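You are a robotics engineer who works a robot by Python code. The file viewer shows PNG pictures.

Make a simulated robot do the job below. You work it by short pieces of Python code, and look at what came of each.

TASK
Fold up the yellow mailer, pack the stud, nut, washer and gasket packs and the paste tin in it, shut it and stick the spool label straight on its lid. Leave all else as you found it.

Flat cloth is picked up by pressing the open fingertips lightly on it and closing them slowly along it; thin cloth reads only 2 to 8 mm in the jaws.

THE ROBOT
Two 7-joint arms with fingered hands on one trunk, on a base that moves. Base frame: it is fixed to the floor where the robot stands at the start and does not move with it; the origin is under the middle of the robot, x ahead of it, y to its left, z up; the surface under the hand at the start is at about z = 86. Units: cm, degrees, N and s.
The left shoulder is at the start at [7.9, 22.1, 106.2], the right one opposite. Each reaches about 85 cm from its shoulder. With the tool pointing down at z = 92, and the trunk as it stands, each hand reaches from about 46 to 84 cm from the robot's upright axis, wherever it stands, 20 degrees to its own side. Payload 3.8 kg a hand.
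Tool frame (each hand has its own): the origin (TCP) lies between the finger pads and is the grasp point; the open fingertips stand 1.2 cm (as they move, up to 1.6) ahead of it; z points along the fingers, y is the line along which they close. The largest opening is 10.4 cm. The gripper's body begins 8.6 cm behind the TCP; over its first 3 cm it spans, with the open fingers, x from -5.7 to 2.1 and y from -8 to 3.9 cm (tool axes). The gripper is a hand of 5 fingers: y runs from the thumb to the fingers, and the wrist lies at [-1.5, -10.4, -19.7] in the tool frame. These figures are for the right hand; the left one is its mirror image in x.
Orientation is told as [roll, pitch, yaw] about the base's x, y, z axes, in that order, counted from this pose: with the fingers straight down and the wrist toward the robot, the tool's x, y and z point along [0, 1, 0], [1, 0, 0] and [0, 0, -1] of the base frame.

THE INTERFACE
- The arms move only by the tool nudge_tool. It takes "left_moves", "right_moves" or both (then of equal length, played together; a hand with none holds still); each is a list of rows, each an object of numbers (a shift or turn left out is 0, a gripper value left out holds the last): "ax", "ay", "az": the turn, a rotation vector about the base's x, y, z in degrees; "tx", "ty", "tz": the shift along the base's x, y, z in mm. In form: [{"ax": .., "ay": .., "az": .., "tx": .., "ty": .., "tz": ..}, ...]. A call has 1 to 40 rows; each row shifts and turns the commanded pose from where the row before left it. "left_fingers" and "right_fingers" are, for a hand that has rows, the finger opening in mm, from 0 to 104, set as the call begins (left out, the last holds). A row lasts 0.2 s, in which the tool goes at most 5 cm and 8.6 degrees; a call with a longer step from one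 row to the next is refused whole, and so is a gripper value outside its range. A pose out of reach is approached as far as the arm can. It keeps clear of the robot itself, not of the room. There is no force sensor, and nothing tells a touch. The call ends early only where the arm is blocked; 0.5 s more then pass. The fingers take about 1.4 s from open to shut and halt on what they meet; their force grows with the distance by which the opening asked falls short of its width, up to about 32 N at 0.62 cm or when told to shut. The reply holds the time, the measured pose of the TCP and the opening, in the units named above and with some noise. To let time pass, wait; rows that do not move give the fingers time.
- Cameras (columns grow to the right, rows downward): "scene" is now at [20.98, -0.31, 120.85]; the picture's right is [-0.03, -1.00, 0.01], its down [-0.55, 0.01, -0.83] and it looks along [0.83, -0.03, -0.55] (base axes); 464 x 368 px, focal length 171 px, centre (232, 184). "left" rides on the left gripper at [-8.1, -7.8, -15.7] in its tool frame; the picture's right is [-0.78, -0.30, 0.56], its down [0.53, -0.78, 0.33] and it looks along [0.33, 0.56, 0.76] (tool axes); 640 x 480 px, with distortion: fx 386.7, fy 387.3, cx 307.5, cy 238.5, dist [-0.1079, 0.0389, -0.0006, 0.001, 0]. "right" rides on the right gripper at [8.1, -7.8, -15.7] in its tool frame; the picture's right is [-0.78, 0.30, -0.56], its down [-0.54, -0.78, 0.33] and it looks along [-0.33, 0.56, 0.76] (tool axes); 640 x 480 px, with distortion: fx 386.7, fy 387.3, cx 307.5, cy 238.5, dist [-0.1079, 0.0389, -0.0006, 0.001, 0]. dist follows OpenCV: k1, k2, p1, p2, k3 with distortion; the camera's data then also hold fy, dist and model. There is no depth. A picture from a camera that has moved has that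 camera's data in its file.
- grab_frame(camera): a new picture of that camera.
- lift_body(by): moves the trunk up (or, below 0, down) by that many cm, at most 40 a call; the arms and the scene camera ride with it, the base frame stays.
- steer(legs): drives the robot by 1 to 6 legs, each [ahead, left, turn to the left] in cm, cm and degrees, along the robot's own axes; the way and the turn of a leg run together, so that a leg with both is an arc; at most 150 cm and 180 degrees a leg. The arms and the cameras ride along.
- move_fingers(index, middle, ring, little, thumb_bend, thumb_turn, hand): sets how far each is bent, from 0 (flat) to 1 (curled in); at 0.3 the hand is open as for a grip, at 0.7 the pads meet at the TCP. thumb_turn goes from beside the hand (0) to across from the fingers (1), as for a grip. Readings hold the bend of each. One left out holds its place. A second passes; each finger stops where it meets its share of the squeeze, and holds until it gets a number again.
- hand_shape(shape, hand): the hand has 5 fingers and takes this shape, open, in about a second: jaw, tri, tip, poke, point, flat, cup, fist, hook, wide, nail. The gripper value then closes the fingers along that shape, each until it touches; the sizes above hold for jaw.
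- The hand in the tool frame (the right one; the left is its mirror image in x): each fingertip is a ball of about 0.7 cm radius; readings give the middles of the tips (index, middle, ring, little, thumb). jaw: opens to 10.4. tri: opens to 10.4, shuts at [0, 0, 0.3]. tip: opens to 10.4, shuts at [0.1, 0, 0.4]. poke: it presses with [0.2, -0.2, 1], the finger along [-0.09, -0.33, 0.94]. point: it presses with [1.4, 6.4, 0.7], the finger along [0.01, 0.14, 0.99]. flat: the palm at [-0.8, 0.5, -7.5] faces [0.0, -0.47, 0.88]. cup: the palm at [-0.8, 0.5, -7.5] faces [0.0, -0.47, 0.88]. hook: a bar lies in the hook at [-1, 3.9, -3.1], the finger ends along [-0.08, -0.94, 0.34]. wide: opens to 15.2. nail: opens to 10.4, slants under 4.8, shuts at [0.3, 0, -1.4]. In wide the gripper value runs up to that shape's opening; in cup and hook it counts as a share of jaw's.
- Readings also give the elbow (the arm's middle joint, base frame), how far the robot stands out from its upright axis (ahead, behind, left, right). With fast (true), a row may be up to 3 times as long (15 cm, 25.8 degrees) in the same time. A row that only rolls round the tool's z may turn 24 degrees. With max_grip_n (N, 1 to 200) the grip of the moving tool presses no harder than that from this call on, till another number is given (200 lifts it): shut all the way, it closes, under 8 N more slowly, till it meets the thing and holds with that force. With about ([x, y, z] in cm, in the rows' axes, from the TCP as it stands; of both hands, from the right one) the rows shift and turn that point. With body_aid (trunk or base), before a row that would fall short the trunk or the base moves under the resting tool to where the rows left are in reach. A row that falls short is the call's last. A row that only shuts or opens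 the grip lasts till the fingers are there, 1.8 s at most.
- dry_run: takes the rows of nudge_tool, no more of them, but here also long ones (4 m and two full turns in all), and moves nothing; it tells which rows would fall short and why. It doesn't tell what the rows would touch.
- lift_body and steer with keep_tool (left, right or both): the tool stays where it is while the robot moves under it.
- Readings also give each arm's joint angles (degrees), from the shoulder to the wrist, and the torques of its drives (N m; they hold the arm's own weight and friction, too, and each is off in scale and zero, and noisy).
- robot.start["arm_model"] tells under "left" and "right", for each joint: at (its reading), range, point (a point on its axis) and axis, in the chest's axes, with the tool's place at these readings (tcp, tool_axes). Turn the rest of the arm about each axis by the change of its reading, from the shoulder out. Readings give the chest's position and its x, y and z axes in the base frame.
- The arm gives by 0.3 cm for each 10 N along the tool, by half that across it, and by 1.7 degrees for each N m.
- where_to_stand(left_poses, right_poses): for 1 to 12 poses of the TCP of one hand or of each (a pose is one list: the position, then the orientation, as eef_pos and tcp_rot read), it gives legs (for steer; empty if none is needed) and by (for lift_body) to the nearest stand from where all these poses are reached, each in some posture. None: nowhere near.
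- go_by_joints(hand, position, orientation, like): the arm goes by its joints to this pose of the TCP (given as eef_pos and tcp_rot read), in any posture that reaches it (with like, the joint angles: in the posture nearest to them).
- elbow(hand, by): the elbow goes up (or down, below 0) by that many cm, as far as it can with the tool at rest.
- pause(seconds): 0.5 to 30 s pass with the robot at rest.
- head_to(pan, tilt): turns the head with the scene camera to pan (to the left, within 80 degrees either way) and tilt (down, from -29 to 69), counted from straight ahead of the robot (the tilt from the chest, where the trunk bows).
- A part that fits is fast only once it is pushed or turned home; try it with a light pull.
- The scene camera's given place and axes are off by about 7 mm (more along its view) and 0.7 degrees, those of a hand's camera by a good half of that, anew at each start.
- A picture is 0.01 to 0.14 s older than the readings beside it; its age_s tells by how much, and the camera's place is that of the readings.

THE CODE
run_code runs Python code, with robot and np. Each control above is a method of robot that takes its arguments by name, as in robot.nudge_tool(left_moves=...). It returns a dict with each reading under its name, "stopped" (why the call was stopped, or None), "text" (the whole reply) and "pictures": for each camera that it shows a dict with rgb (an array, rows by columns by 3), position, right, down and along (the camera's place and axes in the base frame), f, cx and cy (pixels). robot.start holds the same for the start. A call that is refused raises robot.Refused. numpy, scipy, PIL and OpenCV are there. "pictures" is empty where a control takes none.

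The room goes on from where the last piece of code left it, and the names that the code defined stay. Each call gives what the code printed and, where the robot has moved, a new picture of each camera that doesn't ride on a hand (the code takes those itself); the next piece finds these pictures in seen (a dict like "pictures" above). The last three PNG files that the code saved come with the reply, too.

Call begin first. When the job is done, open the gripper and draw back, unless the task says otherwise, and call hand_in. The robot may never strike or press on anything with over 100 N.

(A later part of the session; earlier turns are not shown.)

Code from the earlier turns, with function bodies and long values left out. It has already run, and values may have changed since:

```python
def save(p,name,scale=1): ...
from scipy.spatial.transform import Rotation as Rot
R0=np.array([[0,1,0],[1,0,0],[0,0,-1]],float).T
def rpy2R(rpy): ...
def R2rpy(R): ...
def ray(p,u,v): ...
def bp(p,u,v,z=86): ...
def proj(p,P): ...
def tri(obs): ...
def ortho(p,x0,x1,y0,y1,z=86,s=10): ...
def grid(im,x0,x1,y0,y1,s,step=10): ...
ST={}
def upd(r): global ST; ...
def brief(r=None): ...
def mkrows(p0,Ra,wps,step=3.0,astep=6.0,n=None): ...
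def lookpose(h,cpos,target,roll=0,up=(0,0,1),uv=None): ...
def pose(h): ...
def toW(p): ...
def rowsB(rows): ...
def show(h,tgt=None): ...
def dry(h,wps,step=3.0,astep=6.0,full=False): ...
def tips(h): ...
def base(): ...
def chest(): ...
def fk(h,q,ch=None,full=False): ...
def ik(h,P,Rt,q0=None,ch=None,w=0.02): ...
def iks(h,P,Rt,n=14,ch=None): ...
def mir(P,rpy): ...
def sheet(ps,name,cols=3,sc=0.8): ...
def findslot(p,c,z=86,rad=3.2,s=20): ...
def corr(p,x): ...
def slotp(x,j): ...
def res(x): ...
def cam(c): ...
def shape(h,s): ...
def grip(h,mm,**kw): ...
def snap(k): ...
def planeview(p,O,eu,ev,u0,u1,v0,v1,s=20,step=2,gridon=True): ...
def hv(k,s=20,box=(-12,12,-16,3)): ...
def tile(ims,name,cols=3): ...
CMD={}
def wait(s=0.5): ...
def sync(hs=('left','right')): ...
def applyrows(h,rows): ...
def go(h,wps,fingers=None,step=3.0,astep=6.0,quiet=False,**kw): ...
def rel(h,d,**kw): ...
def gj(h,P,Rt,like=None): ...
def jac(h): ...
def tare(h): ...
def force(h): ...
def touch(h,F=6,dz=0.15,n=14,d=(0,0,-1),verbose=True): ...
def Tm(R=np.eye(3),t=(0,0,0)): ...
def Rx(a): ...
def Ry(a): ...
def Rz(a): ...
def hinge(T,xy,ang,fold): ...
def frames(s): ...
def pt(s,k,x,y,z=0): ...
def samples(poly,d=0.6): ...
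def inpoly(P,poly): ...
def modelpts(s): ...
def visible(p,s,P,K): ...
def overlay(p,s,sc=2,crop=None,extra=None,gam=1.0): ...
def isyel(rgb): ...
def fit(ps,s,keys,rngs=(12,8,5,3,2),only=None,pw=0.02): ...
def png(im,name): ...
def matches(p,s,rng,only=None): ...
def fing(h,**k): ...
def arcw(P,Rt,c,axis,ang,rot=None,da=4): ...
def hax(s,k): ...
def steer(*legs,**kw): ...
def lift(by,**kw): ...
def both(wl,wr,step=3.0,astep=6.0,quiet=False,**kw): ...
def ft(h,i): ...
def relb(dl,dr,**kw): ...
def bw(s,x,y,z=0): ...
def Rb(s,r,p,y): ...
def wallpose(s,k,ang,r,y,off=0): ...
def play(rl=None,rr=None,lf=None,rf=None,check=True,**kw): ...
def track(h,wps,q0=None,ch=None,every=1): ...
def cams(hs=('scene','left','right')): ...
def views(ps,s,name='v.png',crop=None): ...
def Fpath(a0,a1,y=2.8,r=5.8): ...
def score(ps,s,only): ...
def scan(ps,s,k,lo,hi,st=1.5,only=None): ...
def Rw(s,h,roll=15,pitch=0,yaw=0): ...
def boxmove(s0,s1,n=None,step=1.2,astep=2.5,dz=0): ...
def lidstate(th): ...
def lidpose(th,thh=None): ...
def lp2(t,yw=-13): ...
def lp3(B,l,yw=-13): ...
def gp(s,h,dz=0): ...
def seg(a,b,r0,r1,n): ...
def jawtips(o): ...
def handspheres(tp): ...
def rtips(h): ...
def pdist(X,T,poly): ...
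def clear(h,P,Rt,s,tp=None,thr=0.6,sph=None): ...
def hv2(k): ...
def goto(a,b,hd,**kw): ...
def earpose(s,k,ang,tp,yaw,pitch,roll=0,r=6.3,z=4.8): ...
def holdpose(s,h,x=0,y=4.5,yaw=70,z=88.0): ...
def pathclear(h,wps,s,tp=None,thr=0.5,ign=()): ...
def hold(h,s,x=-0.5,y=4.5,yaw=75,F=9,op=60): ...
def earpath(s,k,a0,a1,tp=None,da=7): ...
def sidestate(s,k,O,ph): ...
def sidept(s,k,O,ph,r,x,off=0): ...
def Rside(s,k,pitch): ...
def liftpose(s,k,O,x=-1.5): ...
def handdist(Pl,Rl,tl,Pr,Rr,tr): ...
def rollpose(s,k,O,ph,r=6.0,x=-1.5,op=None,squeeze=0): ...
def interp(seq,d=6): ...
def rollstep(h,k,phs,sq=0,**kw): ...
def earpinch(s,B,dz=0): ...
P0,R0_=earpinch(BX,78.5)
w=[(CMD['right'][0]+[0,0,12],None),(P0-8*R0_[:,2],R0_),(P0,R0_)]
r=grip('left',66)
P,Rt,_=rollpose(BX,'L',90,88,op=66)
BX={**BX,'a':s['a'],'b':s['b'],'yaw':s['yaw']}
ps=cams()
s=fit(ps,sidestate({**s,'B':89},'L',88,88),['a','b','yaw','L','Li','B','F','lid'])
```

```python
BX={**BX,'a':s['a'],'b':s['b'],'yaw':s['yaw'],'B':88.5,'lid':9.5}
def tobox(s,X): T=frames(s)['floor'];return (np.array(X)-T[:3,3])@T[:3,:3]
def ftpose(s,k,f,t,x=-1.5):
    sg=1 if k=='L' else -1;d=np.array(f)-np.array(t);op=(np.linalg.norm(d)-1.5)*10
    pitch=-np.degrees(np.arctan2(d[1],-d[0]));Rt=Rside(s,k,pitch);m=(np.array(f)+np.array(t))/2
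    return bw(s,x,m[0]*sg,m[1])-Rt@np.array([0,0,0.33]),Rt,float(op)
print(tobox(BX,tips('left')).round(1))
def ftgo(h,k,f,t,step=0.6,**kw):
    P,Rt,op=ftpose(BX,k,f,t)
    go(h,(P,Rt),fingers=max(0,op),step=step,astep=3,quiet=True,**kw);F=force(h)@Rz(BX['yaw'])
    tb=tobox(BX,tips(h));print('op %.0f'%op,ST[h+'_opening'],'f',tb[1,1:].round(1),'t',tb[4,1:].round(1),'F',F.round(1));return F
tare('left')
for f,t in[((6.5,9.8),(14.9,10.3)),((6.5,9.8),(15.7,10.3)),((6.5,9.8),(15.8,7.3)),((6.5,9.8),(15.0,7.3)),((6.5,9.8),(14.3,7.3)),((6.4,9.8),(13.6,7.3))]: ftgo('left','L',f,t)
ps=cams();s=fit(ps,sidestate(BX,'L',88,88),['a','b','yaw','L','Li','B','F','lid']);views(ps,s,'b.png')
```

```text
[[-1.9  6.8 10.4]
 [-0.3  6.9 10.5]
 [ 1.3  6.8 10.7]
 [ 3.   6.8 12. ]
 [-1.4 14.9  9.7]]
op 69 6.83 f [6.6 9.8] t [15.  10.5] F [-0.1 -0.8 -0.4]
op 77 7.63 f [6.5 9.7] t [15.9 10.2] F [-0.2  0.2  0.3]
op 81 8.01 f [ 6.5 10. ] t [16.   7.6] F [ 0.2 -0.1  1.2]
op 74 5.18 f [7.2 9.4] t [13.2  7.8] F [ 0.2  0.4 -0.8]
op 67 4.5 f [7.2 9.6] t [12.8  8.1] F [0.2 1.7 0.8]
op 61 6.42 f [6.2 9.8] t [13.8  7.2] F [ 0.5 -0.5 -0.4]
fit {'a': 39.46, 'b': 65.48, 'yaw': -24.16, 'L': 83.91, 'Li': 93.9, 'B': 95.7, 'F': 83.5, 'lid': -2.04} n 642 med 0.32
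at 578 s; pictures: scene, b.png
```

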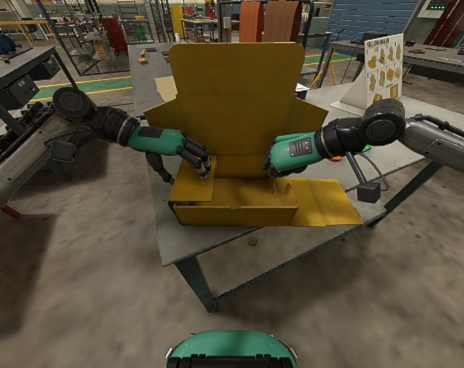

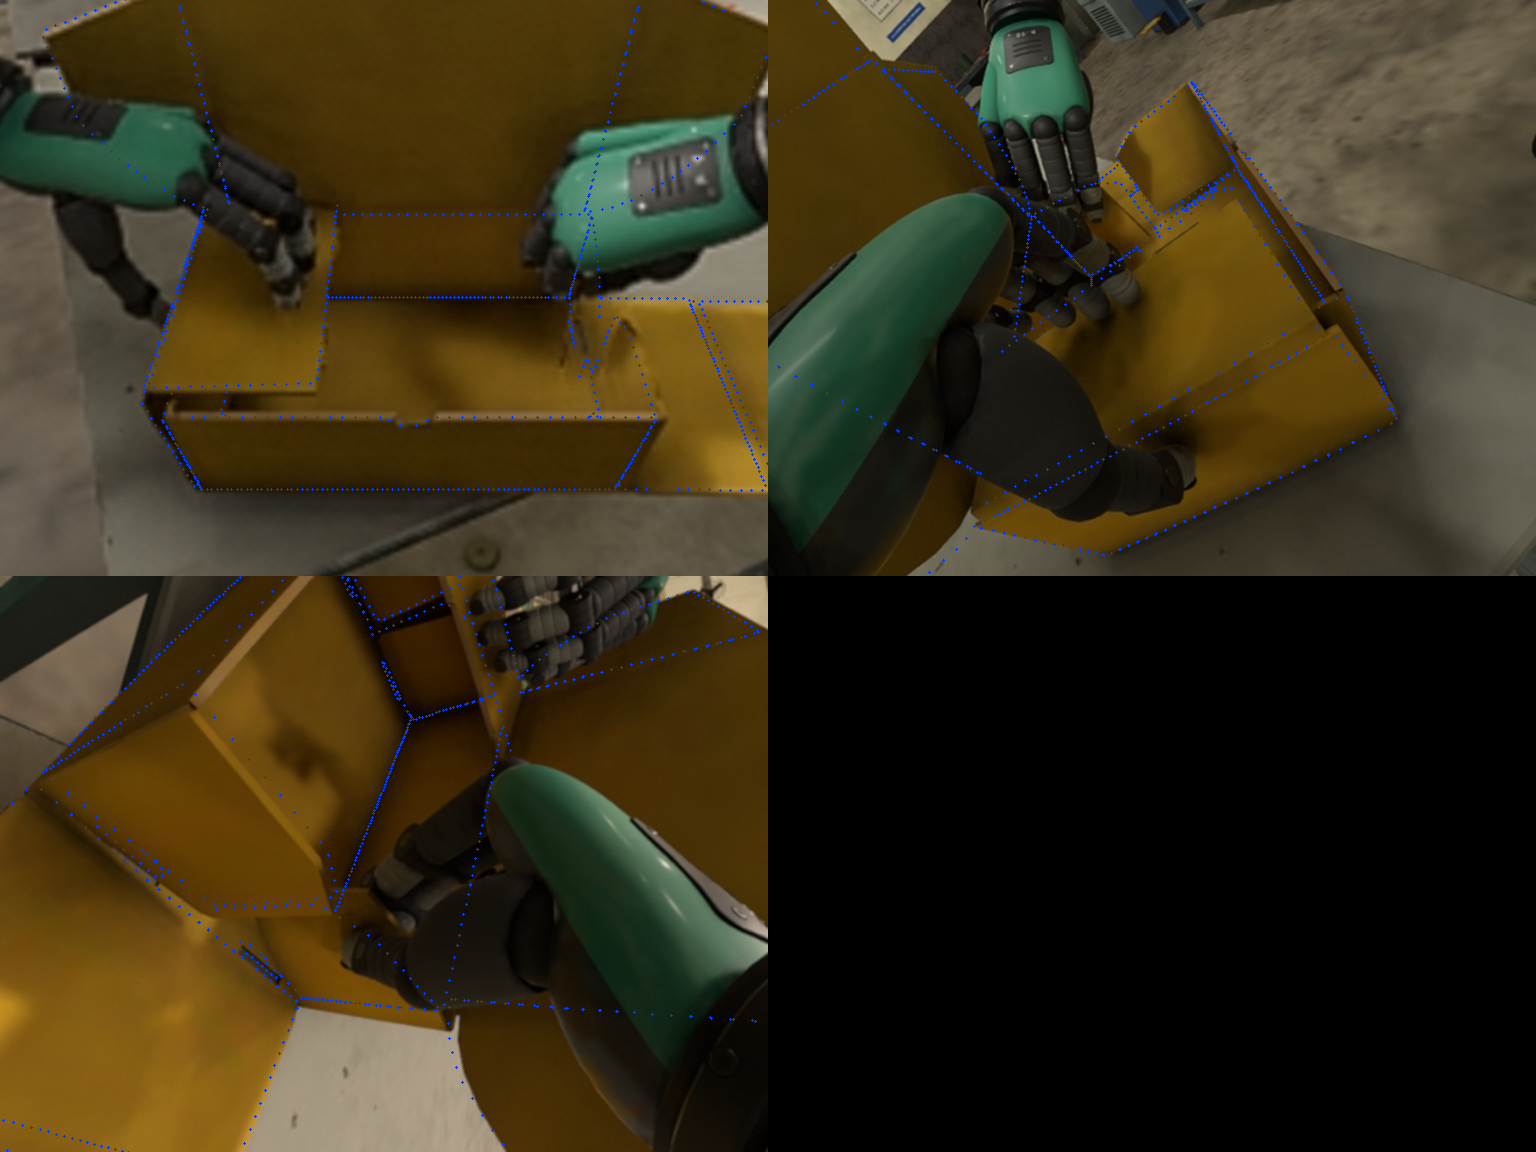

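```python
s0={**BX,'a':39.4,'b':65.3,'yaw':-24.5,'L':84,'Li':94,'B':90,'lid':8,'BR':100}
ps=cams()
for db in(-0.5,0,0.5):
    s=fit(ps,{**s0,'b':s0['b']+db},['a','b','yaw','L','Li','B','F','lid','BR','FR'],(8,6,4,3,2))
s=fit(ps,{**s0,'b':s0['b']-0.3},['a','b','yaw','L','Li','B','F','lid','BR','FR'],(8,6,4,3,2))
views(ps,s,'b.png');print(tobox(s,tips('left')).round(1),tobox(s,tips('right')).round(1),force('right').round(1))
png(overlay(ps[2],None,2,gam=0.6),'r.png')
```

```text
fit {'a': 39.23, 'b': 65.01, 'yaw': -24.09, 'L': 80.5, 'Li': 96.67, 'B': 89.43, 'F': 83.6, 'lid': 6.21, 'BR': 97.64, 'FR': 90.53} n 636 med 0.33
fit {'a': 39.45, 'b': 65.49, 'yaw': -24.1, 'L': 84.0, 'Li': 93.65, 'B': 94.98, 'F': 83.66, 'lid': -1.08, 'BR': 110.07, 'FR': 86.34} n 691 med 0.43
fit {'a': 39.45, 'b': 65.49, 'yaw': -24.09, 'L': 83.79, 'Li': 97.94, 'B': 94.96, 'F': 83.67, 'lid': -0.76, 'BR': 110.26, 'FR': 86.23} n 702 med 0.3
fit {'a': 39.32, 'b': 65.22, 'yaw': -24.1, 'L': 81.94, 'Li': 95.42, 'B': 92.05, 'F': 83.63, 'lid': 3.34, 'BR': 95.01, 'FR': 88.58} n 636 med 0.45
[[-1.6  7.1  9.8]
 [ 0.1  6.9  9.8]
 [ 1.8  6.7 10.3]
 [ 3.3  7.1 11.5]
 [-0.9 14.5  7.2]] [[  2.7  -9.9   5.9]
 [  4.2 -10.3   6.7]
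 [  5.4 -10.7   7.8]
 [  6.1 -10.5   9.6]
 [  3.  -11.5   6.2]] [-1.1 -1.1  2.6]
at 578 s; pictures: b.png, r.png
```

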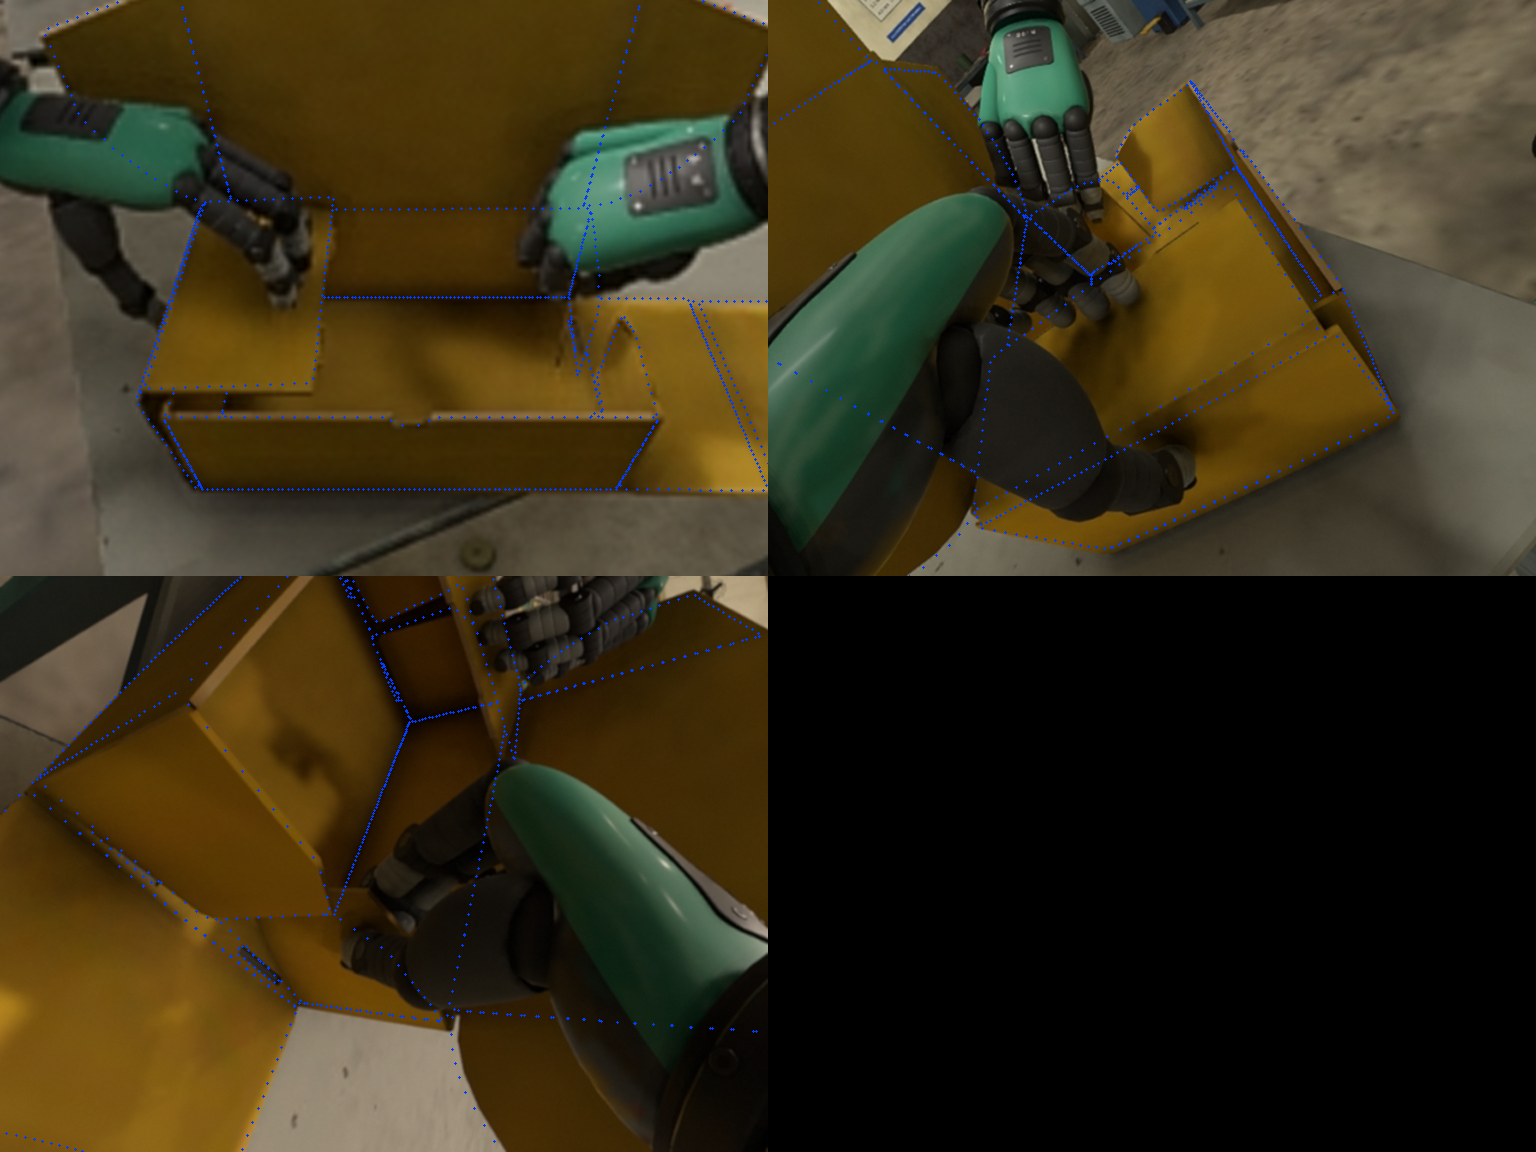

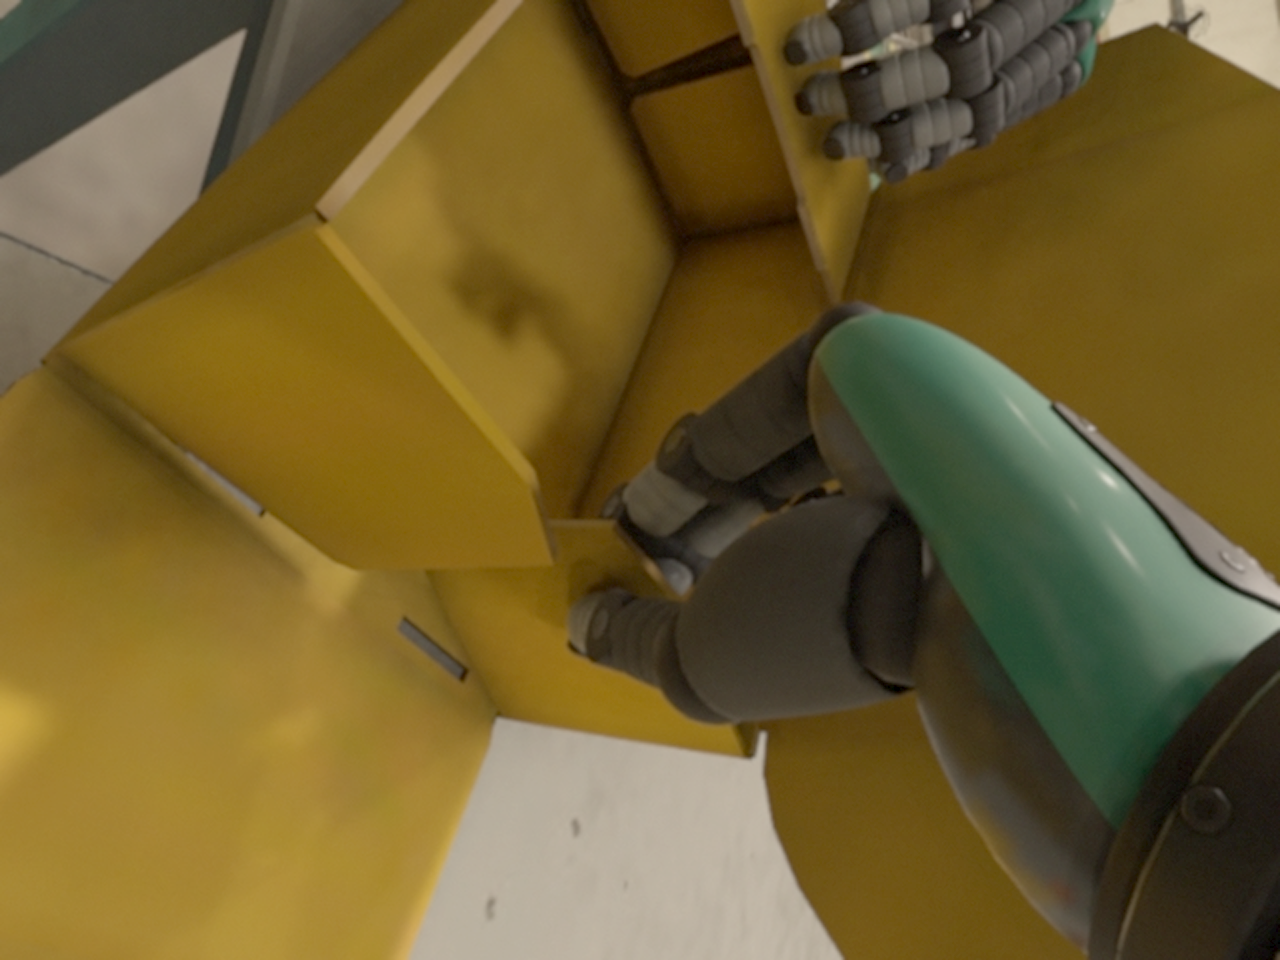

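```python
BX={**BX,'a':39.25,'b':65.05,'yaw':-24.1,'B':89.5,'lid':6.5,'F':83.6,'L':81,'Li':96}
out=bw(BX,0,-1)-bw(BX,0,0)
rel('right',1.0*out,step=0.4,quiet=True)
grip('right',0,max_grip_n=14);wait(0.5)
for i in range(6):
    rel('right',(0,0,-0.12),quiet=True);F=force('right');print(F.round(1),pose('right')[0].round(2))
    if F[2]>9: break
ps=cams();s=fit(ps,{**BX,'BR':97},['a','b','yaw','L','Li','B','F','lid','BR'],(8,6,4,3,2));views(ps,s,'b.png')
print(tobox(s,tips('left')).round(1))
```

```text
[-1.  -0.2  4.6] [37.34 53.32 92.56]
[-0.9  0.5  5.4] [37.32 53.35 92.51]
[-2.1  1.1  6.6] [37.32 53.36 92.49]
[-2.6  1.3 10.4] [37.24 53.27 92.37]
fit {'a': 39.17, 'b': 65.14, 'yaw': -23.4, 'L': 80.81, 'Li': 97.46, 'B': 89.95, 'F': 84.71, 'lid': 7.38, 'BR': 99.83} n 546 med 0.26
[[-1.5  8.3  9.3]
 [ 0.2  8.1  9.4]
 [ 1.8  8.7  9.5]
 [ 3.4  9.  10.8]
 [-0.8 13.4  7.7]]
at 583 s; pictures: scene, b.png
```

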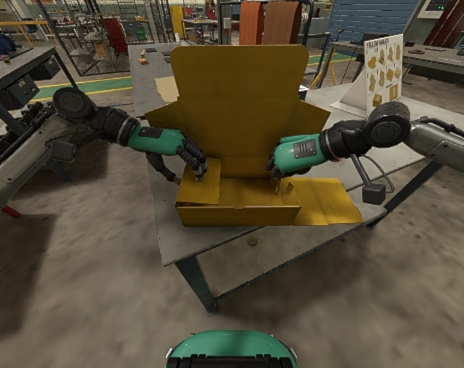

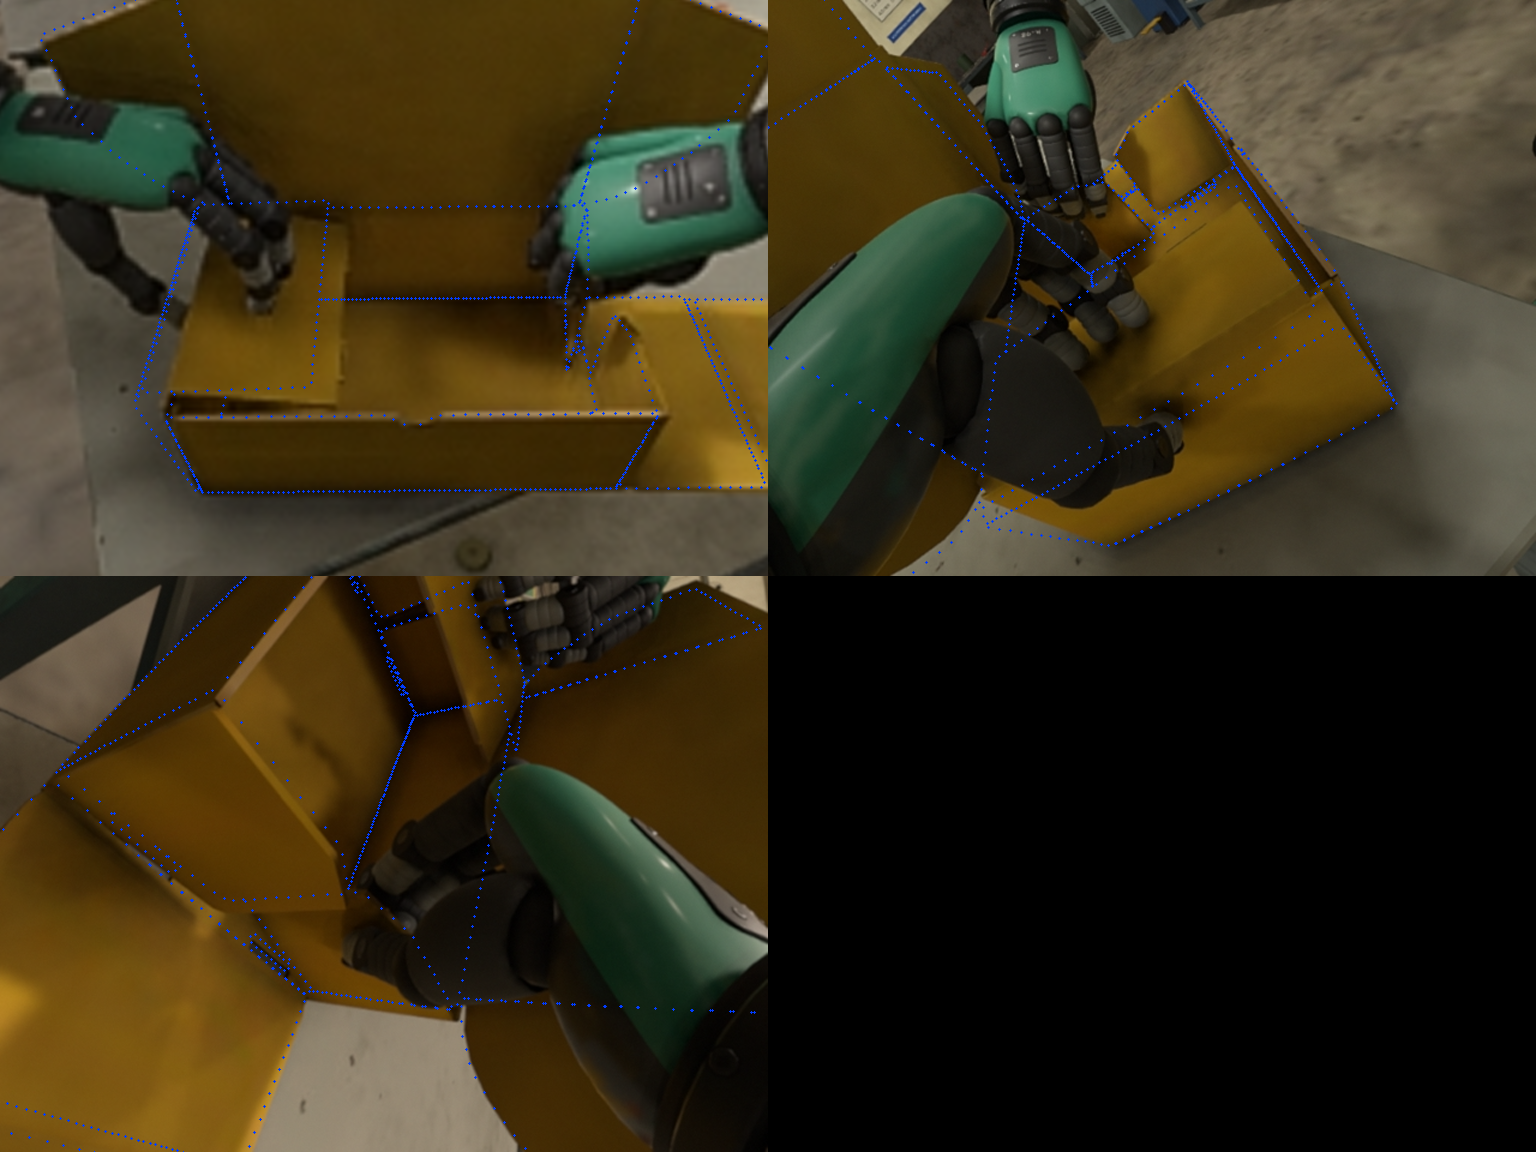

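```python
s=fit(ps,{**s,'b':s['b']-0.3,'L':91,'Li':102},['a','b','yaw','L','Li','F'],(8,6,4,3,2));BX=s
tare('left');print(ST['left_opening'])
for i in range(6):
    rel('left',(0,0,-0.35),quiet=True);F=force('left')@Rz(BX['yaw']);tb=tobox(BX,tips('left'))
    print(ST['left_opening'],'f',tb[1,1:].round(1),'t',tb[4,1:].round(1),'F',F.round(1),'err',(pose('left')[0]-CMD['left'][0]).round(2))
    if np.linalg.norm(F)>9: break
ps=cams();s=scan(ps,s,'Li',95,170);s=fit(ps,s,['a','b','yaw','L','Li','F'],(8,6,4,3,2));views(ps,s,'b.png')
```

```text
fit {'a': 39.0, 'b': 64.81, 'yaw': -23.3, 'L': 86.49, 'Li': 102.98, 'F': 84.71} n 650 med 0.46
4.07
4.05 f [8.6 9.1] t [13.9  7.4] F [-0.7 -0.6  1. ] err [ 0.16  0.14 -0.01]
5.56 f [8. 9.] t [14.8  6.7] F [-0.6  0.9  0.3] err [0.06 0.17 0.01]
6.13 f [7.6 8.8] t [15.1  6.3] F [-0.3 -0.5 -0.5] err [0.12 0.05 0.1 ]
6.01 f [7.6 8.3] t [14.9  6. ] F [ 0.3 -1.  -0.3] err [-0.07  0.01  0.07]
6.02 f [7.6 8.1] t [15.   5.6] F [ 0.4 -0.9 -0.3] err [-0.05  0.03  0.08]
6.04 f [7.8 7.7] t [15.2  5.3] F [-0.7  0.2  0.5] err [0.12 0.17 0.07]
scan Li [(119.0, 106), (122.0, 105), (110.0, 83)] med 62
fit {'a': 38.95, 'b': 64.66, 'yaw': -23.28, 'L': 85.02, 'Li': 119.63, 'F': 84.74} n 650 med 0.31
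at 587 s; pictures: scene, b.png
```

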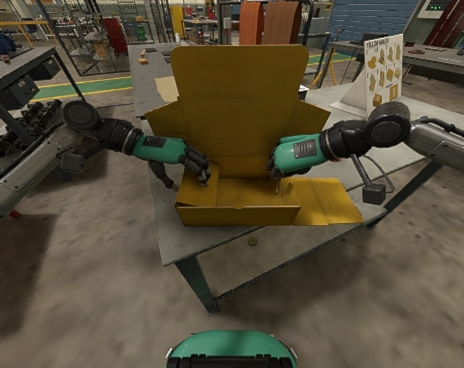

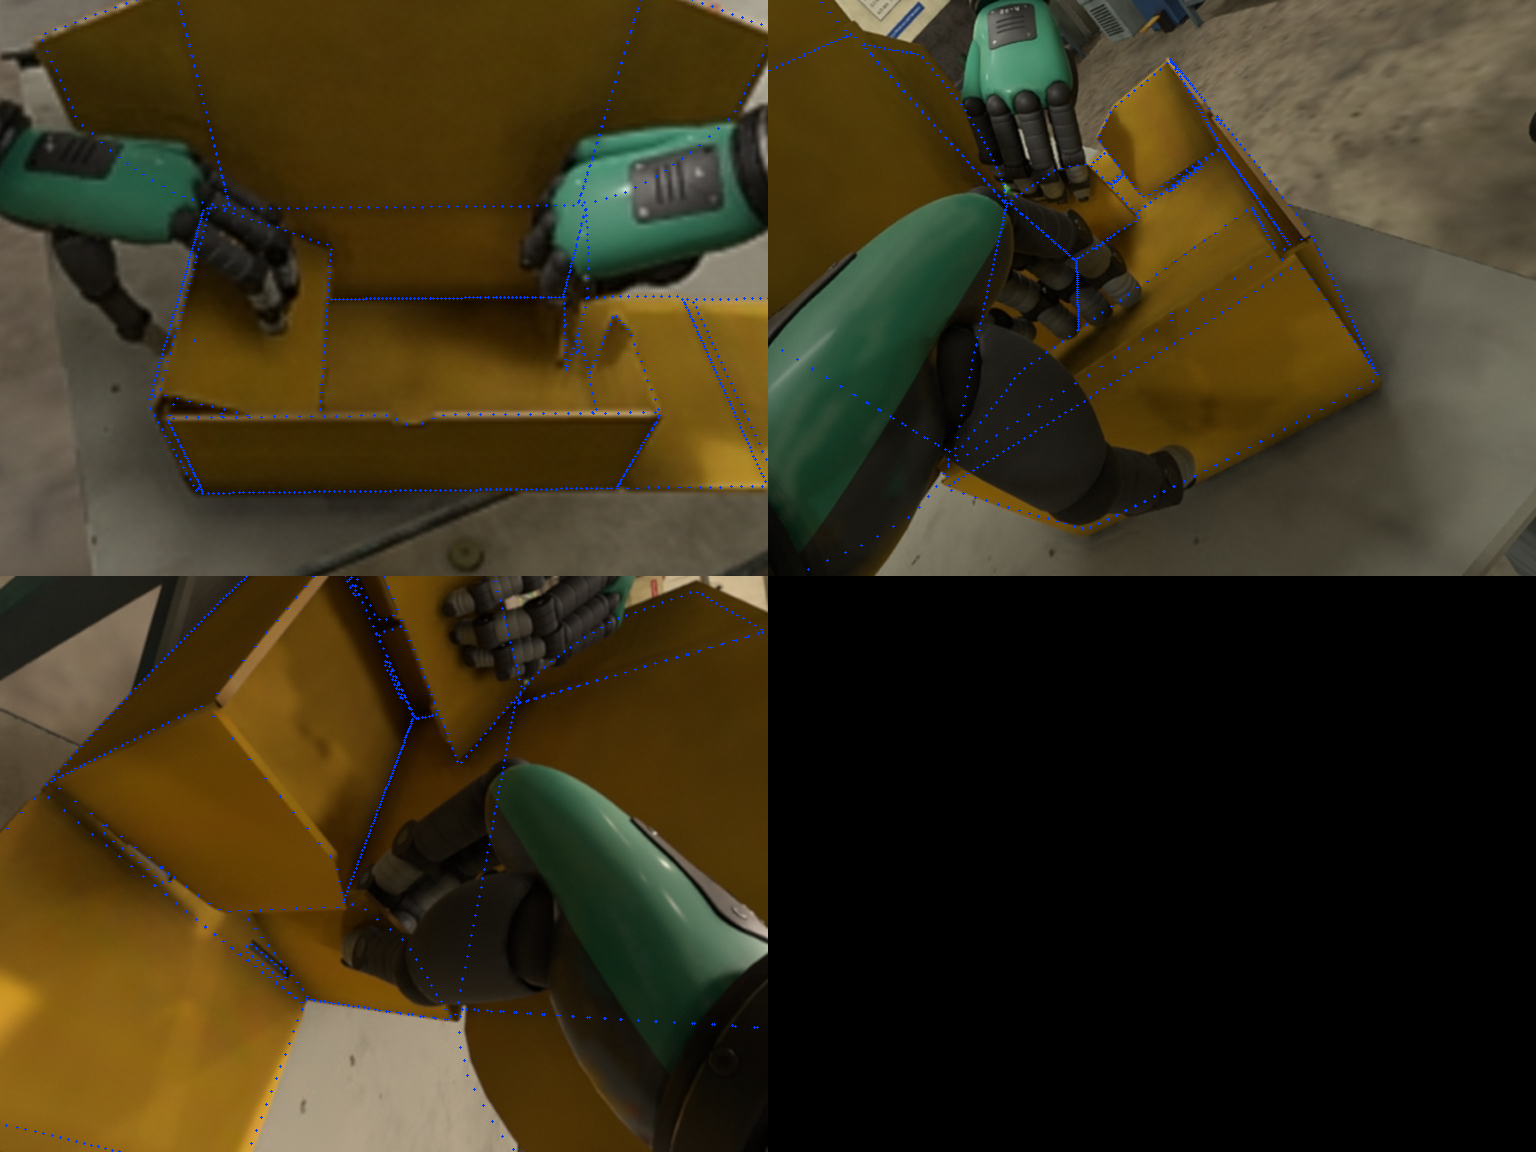

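```python
BX=s
def setop(h,op):
    b=float(np.interp(op,[0,16,40,65,104],[0.70,0.64,0.55,0.45,0.30]));t=float(np.interp(op,[0,16,40,65,104],[0.70,0.63,0.54,0.46,0.30]))
    return fing(h,index=b,middle=b,ring=b,little=b,thumb_bend=t)
def rep(h):
    F=force(h)@Rz(BX['yaw']);tb=tobox(BX,tips(h))
    print(ST[h+'_opening'],'f',tb[1,1:].round(1),'t',tb[4,1:].round(1),'F',F.round(1),'err',(pose(h)[0]-CMD[h][0]).round(2));return np.linalg.norm(F)
def ftmove(h,k,f,t,lim=9):
    P,Rt,op=ftpose(BX,k,f,t)
    n=max(1,int(np.ceil(np.linalg.norm(P-CMD[h][0])/0.5)));P0,R0_=CMD[h];rv=Rot.from_matrix(Rt@R0_.T).as_rotvec()
    for i in range(1,n+1):
        go(h,(P0+(P-P0)*i/n,Rot.from_rotvec(rv*i/n).as_matrix()@R0_),quiet=True)
        if np.linalg.norm(force(h))>lim: rep(h);raise RuntimeError('force')
    rep(h);return op
setop('left',60);rep('left')
ftmove('left','L',(6.3,7.0),(13.6,5.4))
ftmove('left','L',(6.2,5.6),(13.6,4.6))
ps=cams();s=scan(ps,s,'Li',110,170);s=fit(ps,s,['a','b','yaw','L','Li','F'],(8,6,4,3,2));views(ps,s,'b.png')
```

```text
6.23 f [7.8 7.8] t [15.   5.2] F [ 0.2 -1.2 -0.4] err [ 0.04  0.07 -0.08]
6.11 f [6.5 6.8] t [14.   5.4] F [-0.3  1.4  0.1] err [ 0.08  0.15 -0.02]
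5.96 f [6.1 5.7] t [13.6  4.9] F [-0.5  0.5  0.3] err [-0.   -0.08  0.13]
scan Li [(129.5, 89), (134.0, 83), (122.0, 76)] med 54
fit {'a': 38.89, 'b': 64.63, 'yaw': -22.95, 'L': 86.67, 'Li': 127.07, 'F': 84.63} n 644 med 0.38
at 594 s; pictures: scene, b.png
```

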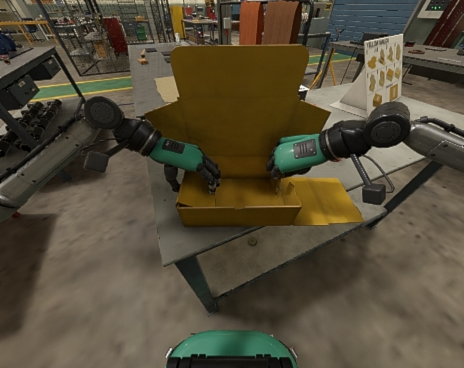

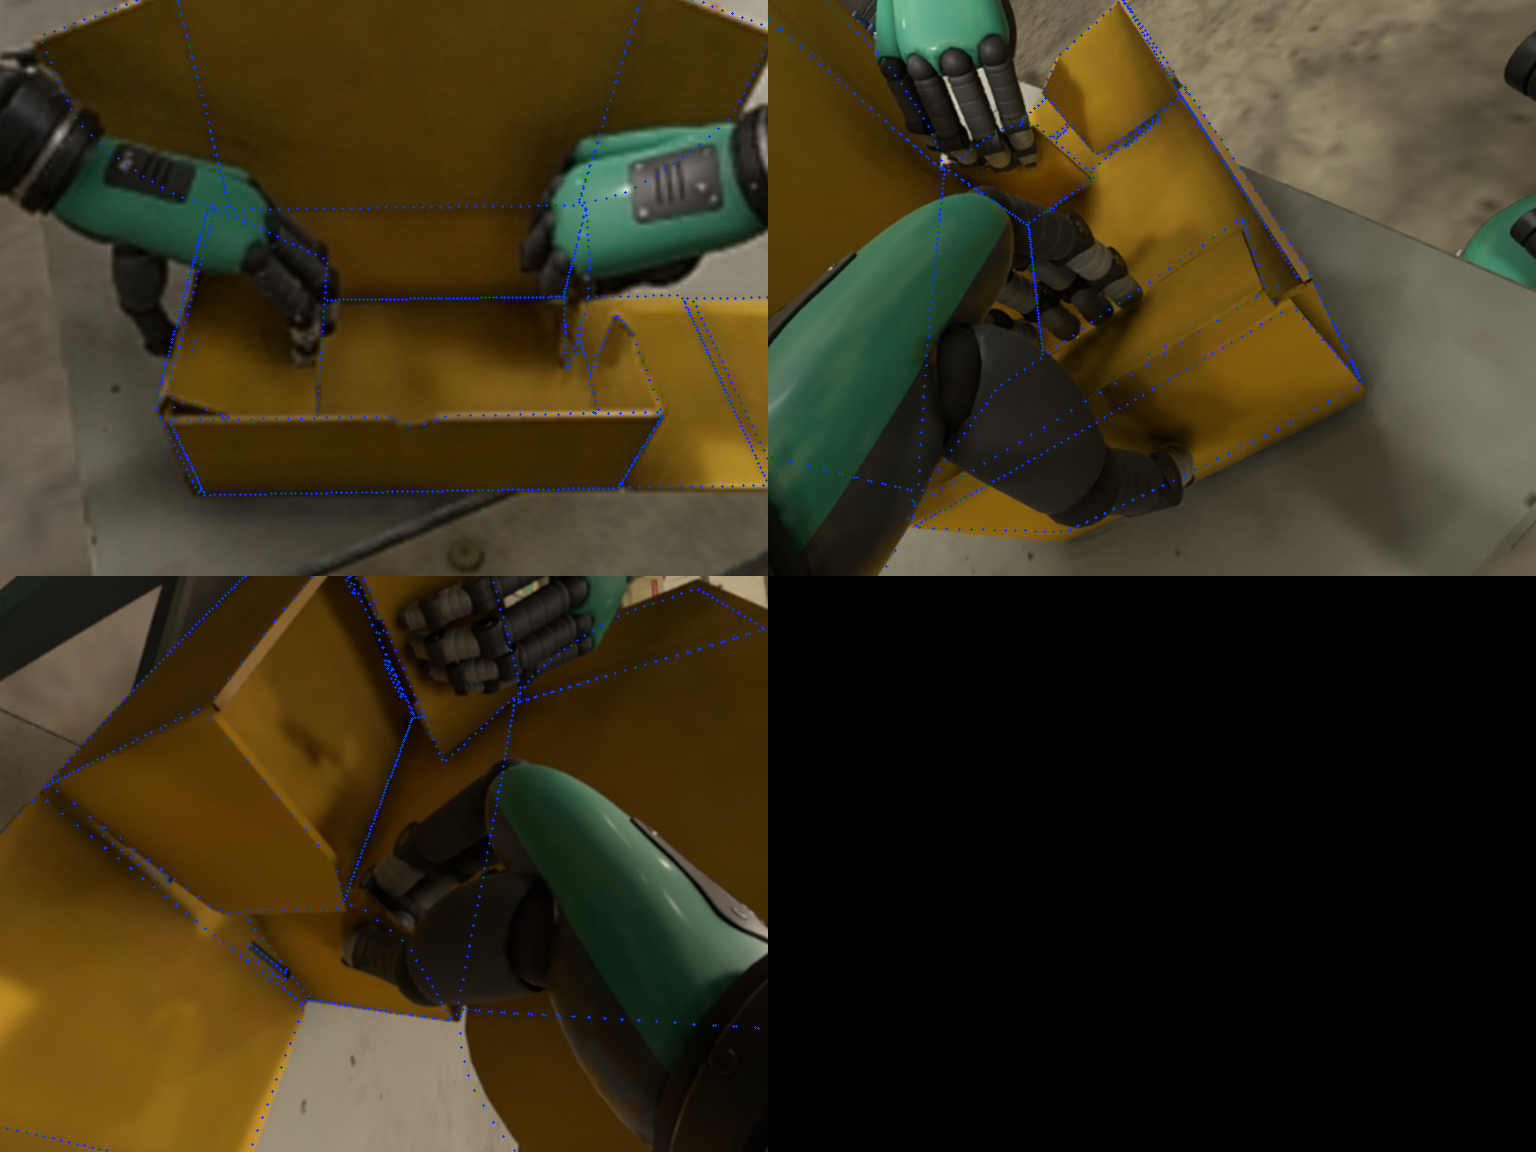

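```python
BX=s
for ph in(134,142,150,157,164):
    P,Rt,op=rollpose(BX,'L',90,ph,r=6.2)
    Rt=Rside(BX,'L',-3)
    go('left',(P,Rt),step=0.5,quiet=True);setop('left',op);print(ph,round(op),end=' ')
    if rep('left')>9: break
ps=cams();s=scan(ps,s,'Li',130,180);s=fit(ps,s,['a','b','yaw','L','Li','F'],(8,6,4,3,2));views(ps,s,'b.png')
```

```text
134 51 5.13 f [7.3 5.4] t [13.7  5.1] F [-1.8  2.9 -1.1] err [ 0.07  0.02 -0.15]
142 45 4.58 f [7.7 4.9] t [13.8  4.4] F [-0.6 -0.5 -0.6] err [ 0.12 -0.13 -0.09]
150 39 4.39 f [8.3 4.1] t [13.8  3.9] F [-1.3  1.7 -0.1] err [0.11 0.02 0.  ]
157 33 4.0 f [8.7 3.6] t [13.9  3.4] F [-0.4 -0.4  0. ] err [ 0.08 -0.04 -0.06]
164 26 3.45 f [9.5 3.1] t [13.8  3. ] F [-0.2  0.5  0.2] err [ 0.1   0.07 -0.11]
scan Li [(140.5, 56), (151.0, 53), (146.5, 51)] med 38
fit {'a': 38.93, 'b': 64.62, 'yaw': -23.07, 'L': 87.66, 'Li': 139.98, 'F': 84.85} n 560 med 0.28
at 604 s; pictures: scene, b.png
```

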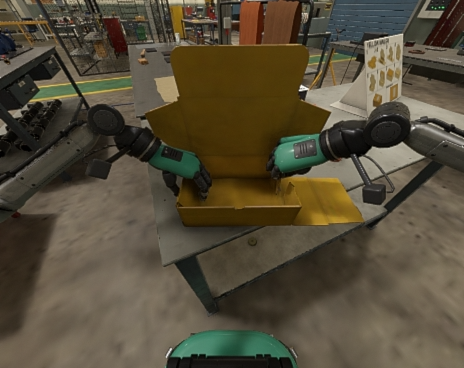

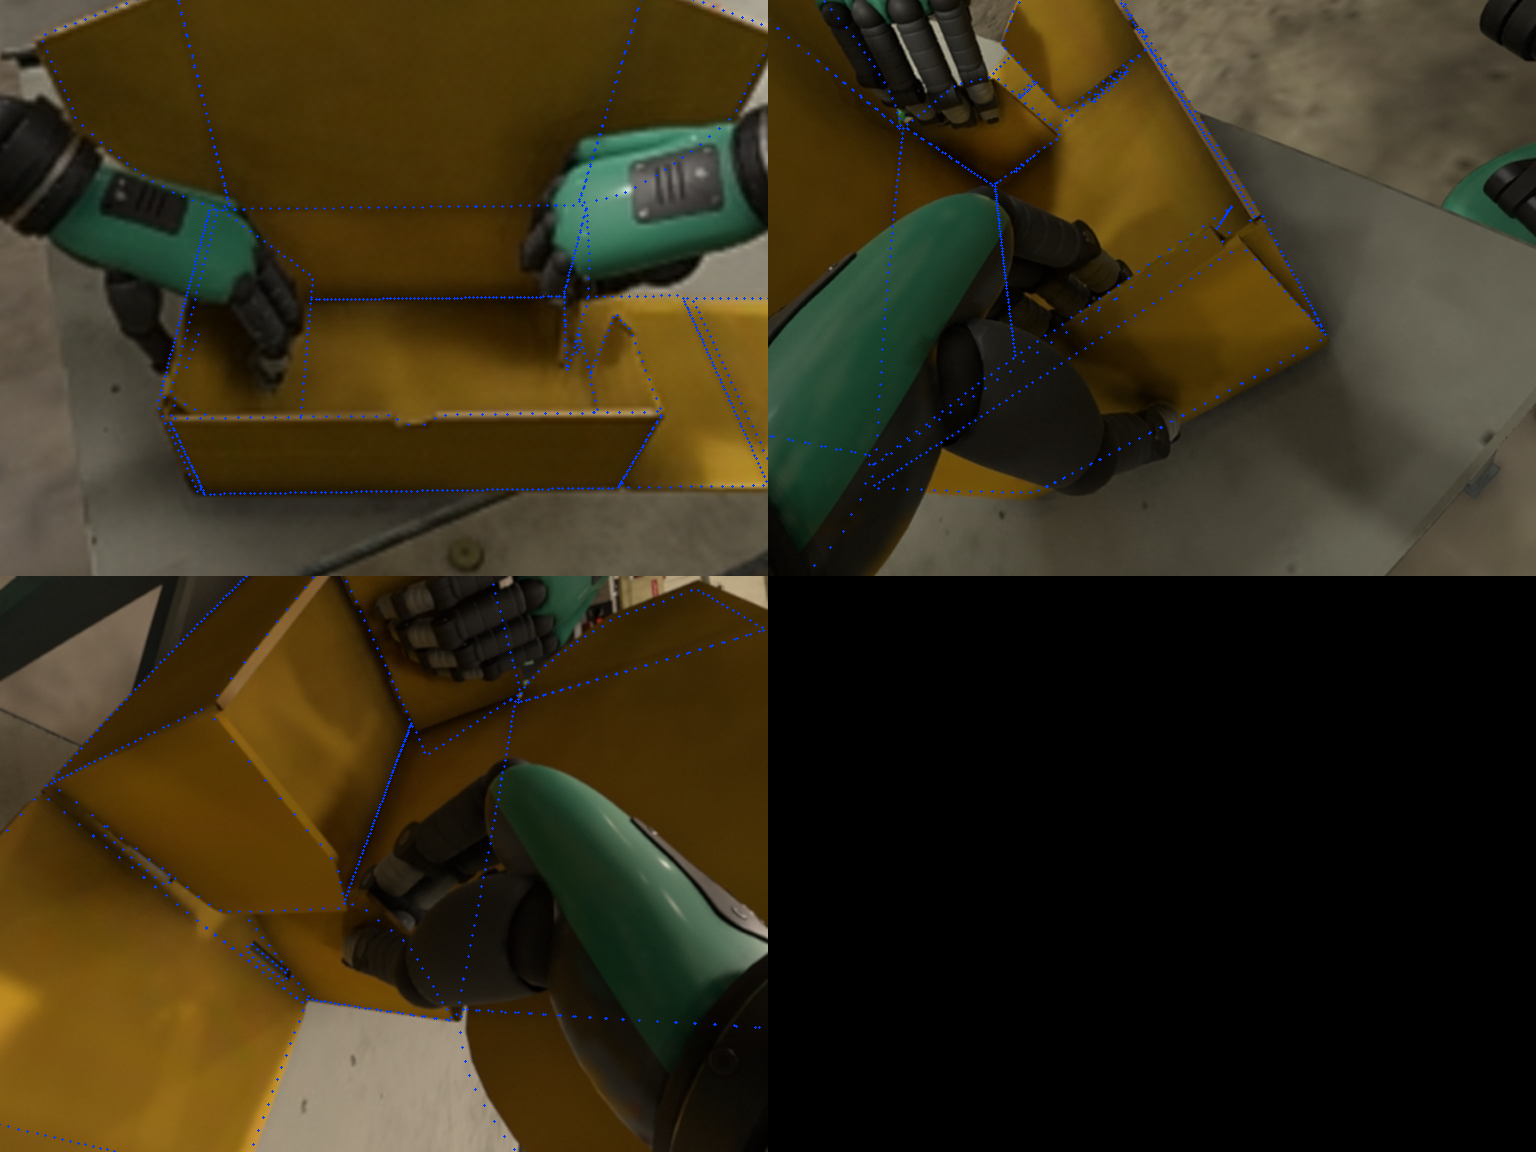

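```python
print(ST['left_bend'])
def wallpinch(s,k,y,z=3.1,x=-1.5,pitch=-2):
    sg=1 if k=='L' else -1;return bw(s,x,y*sg,z),Rside(s,k,pitch)
go('left',wallpinch(BX,'L',12.0),step=0.4,quiet=True);setop('left',10);rep('left')
go('left',wallpinch(BX,'L',12.4),step=0.4,quiet=True);rep('left')
grip('left',0,max_grip_n=14);wait(1);rep('left')
ps=cams();views(ps,sidestate(BX,'L',90,180),'b.png')
```

```text
[0.54, 0.59, 0.6, 0.6, 0.61, 1.0]
1.33 f [11.   2.7] t [13.7  2.6] F [-2.4  3.9  0.2] err [ 0.15  0.19 -0.01]
1.25 f [11.1  2.7] t [13.7  2.9] F [ 0.8 -3.  -1.4] err [-0.04 -0.08 -0.06]
0.96 f [11.4  2.7] t [13.5  2.8] F [-2.   2.4 -1.6] err [-0.16  0.01 -0.06]
at 609 s; pictures: scene, b.png
```

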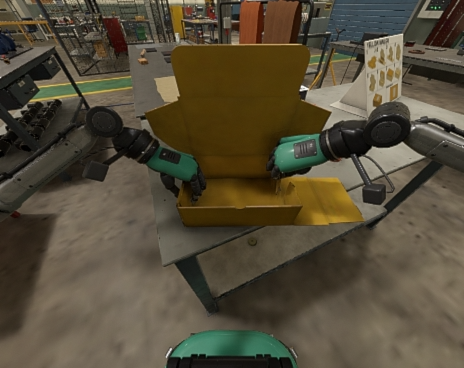

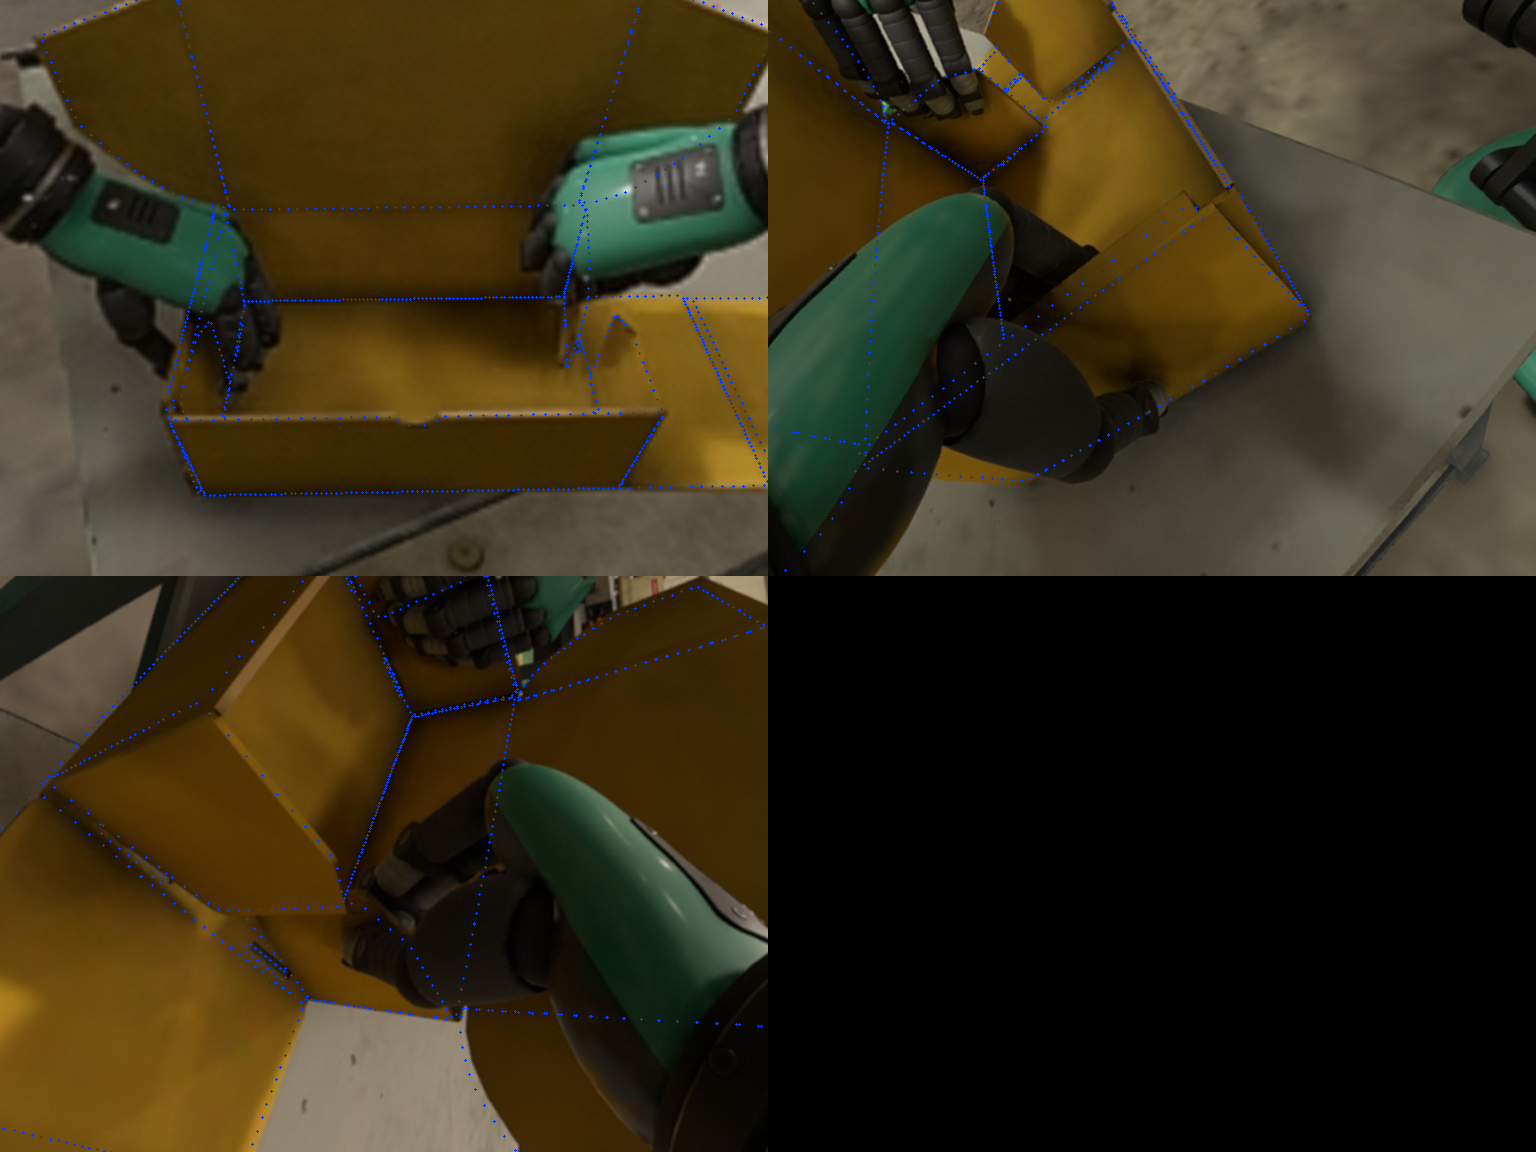

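```python
grip('left',0,max_grip_n=26);wait(1);rep('left')
grip('left',40,max_grip_n=14);wait(1);rep('left')
ps=cams();views(ps,sidestate(BX,'L',90,180),'b.png')
```

```text
0.63 f [11.5  2.6] t [13.3  2.8] F [-2.5  3.6 -0.8] err [-0.15  0.04 -0.06]
4.16 f [9.6 2.7] t [15.2  2.6] F [-0.3 -0.5 -0.5] err [-0.15  0.03 -0.03]
at 614 s; pictures: scene, b.png
```

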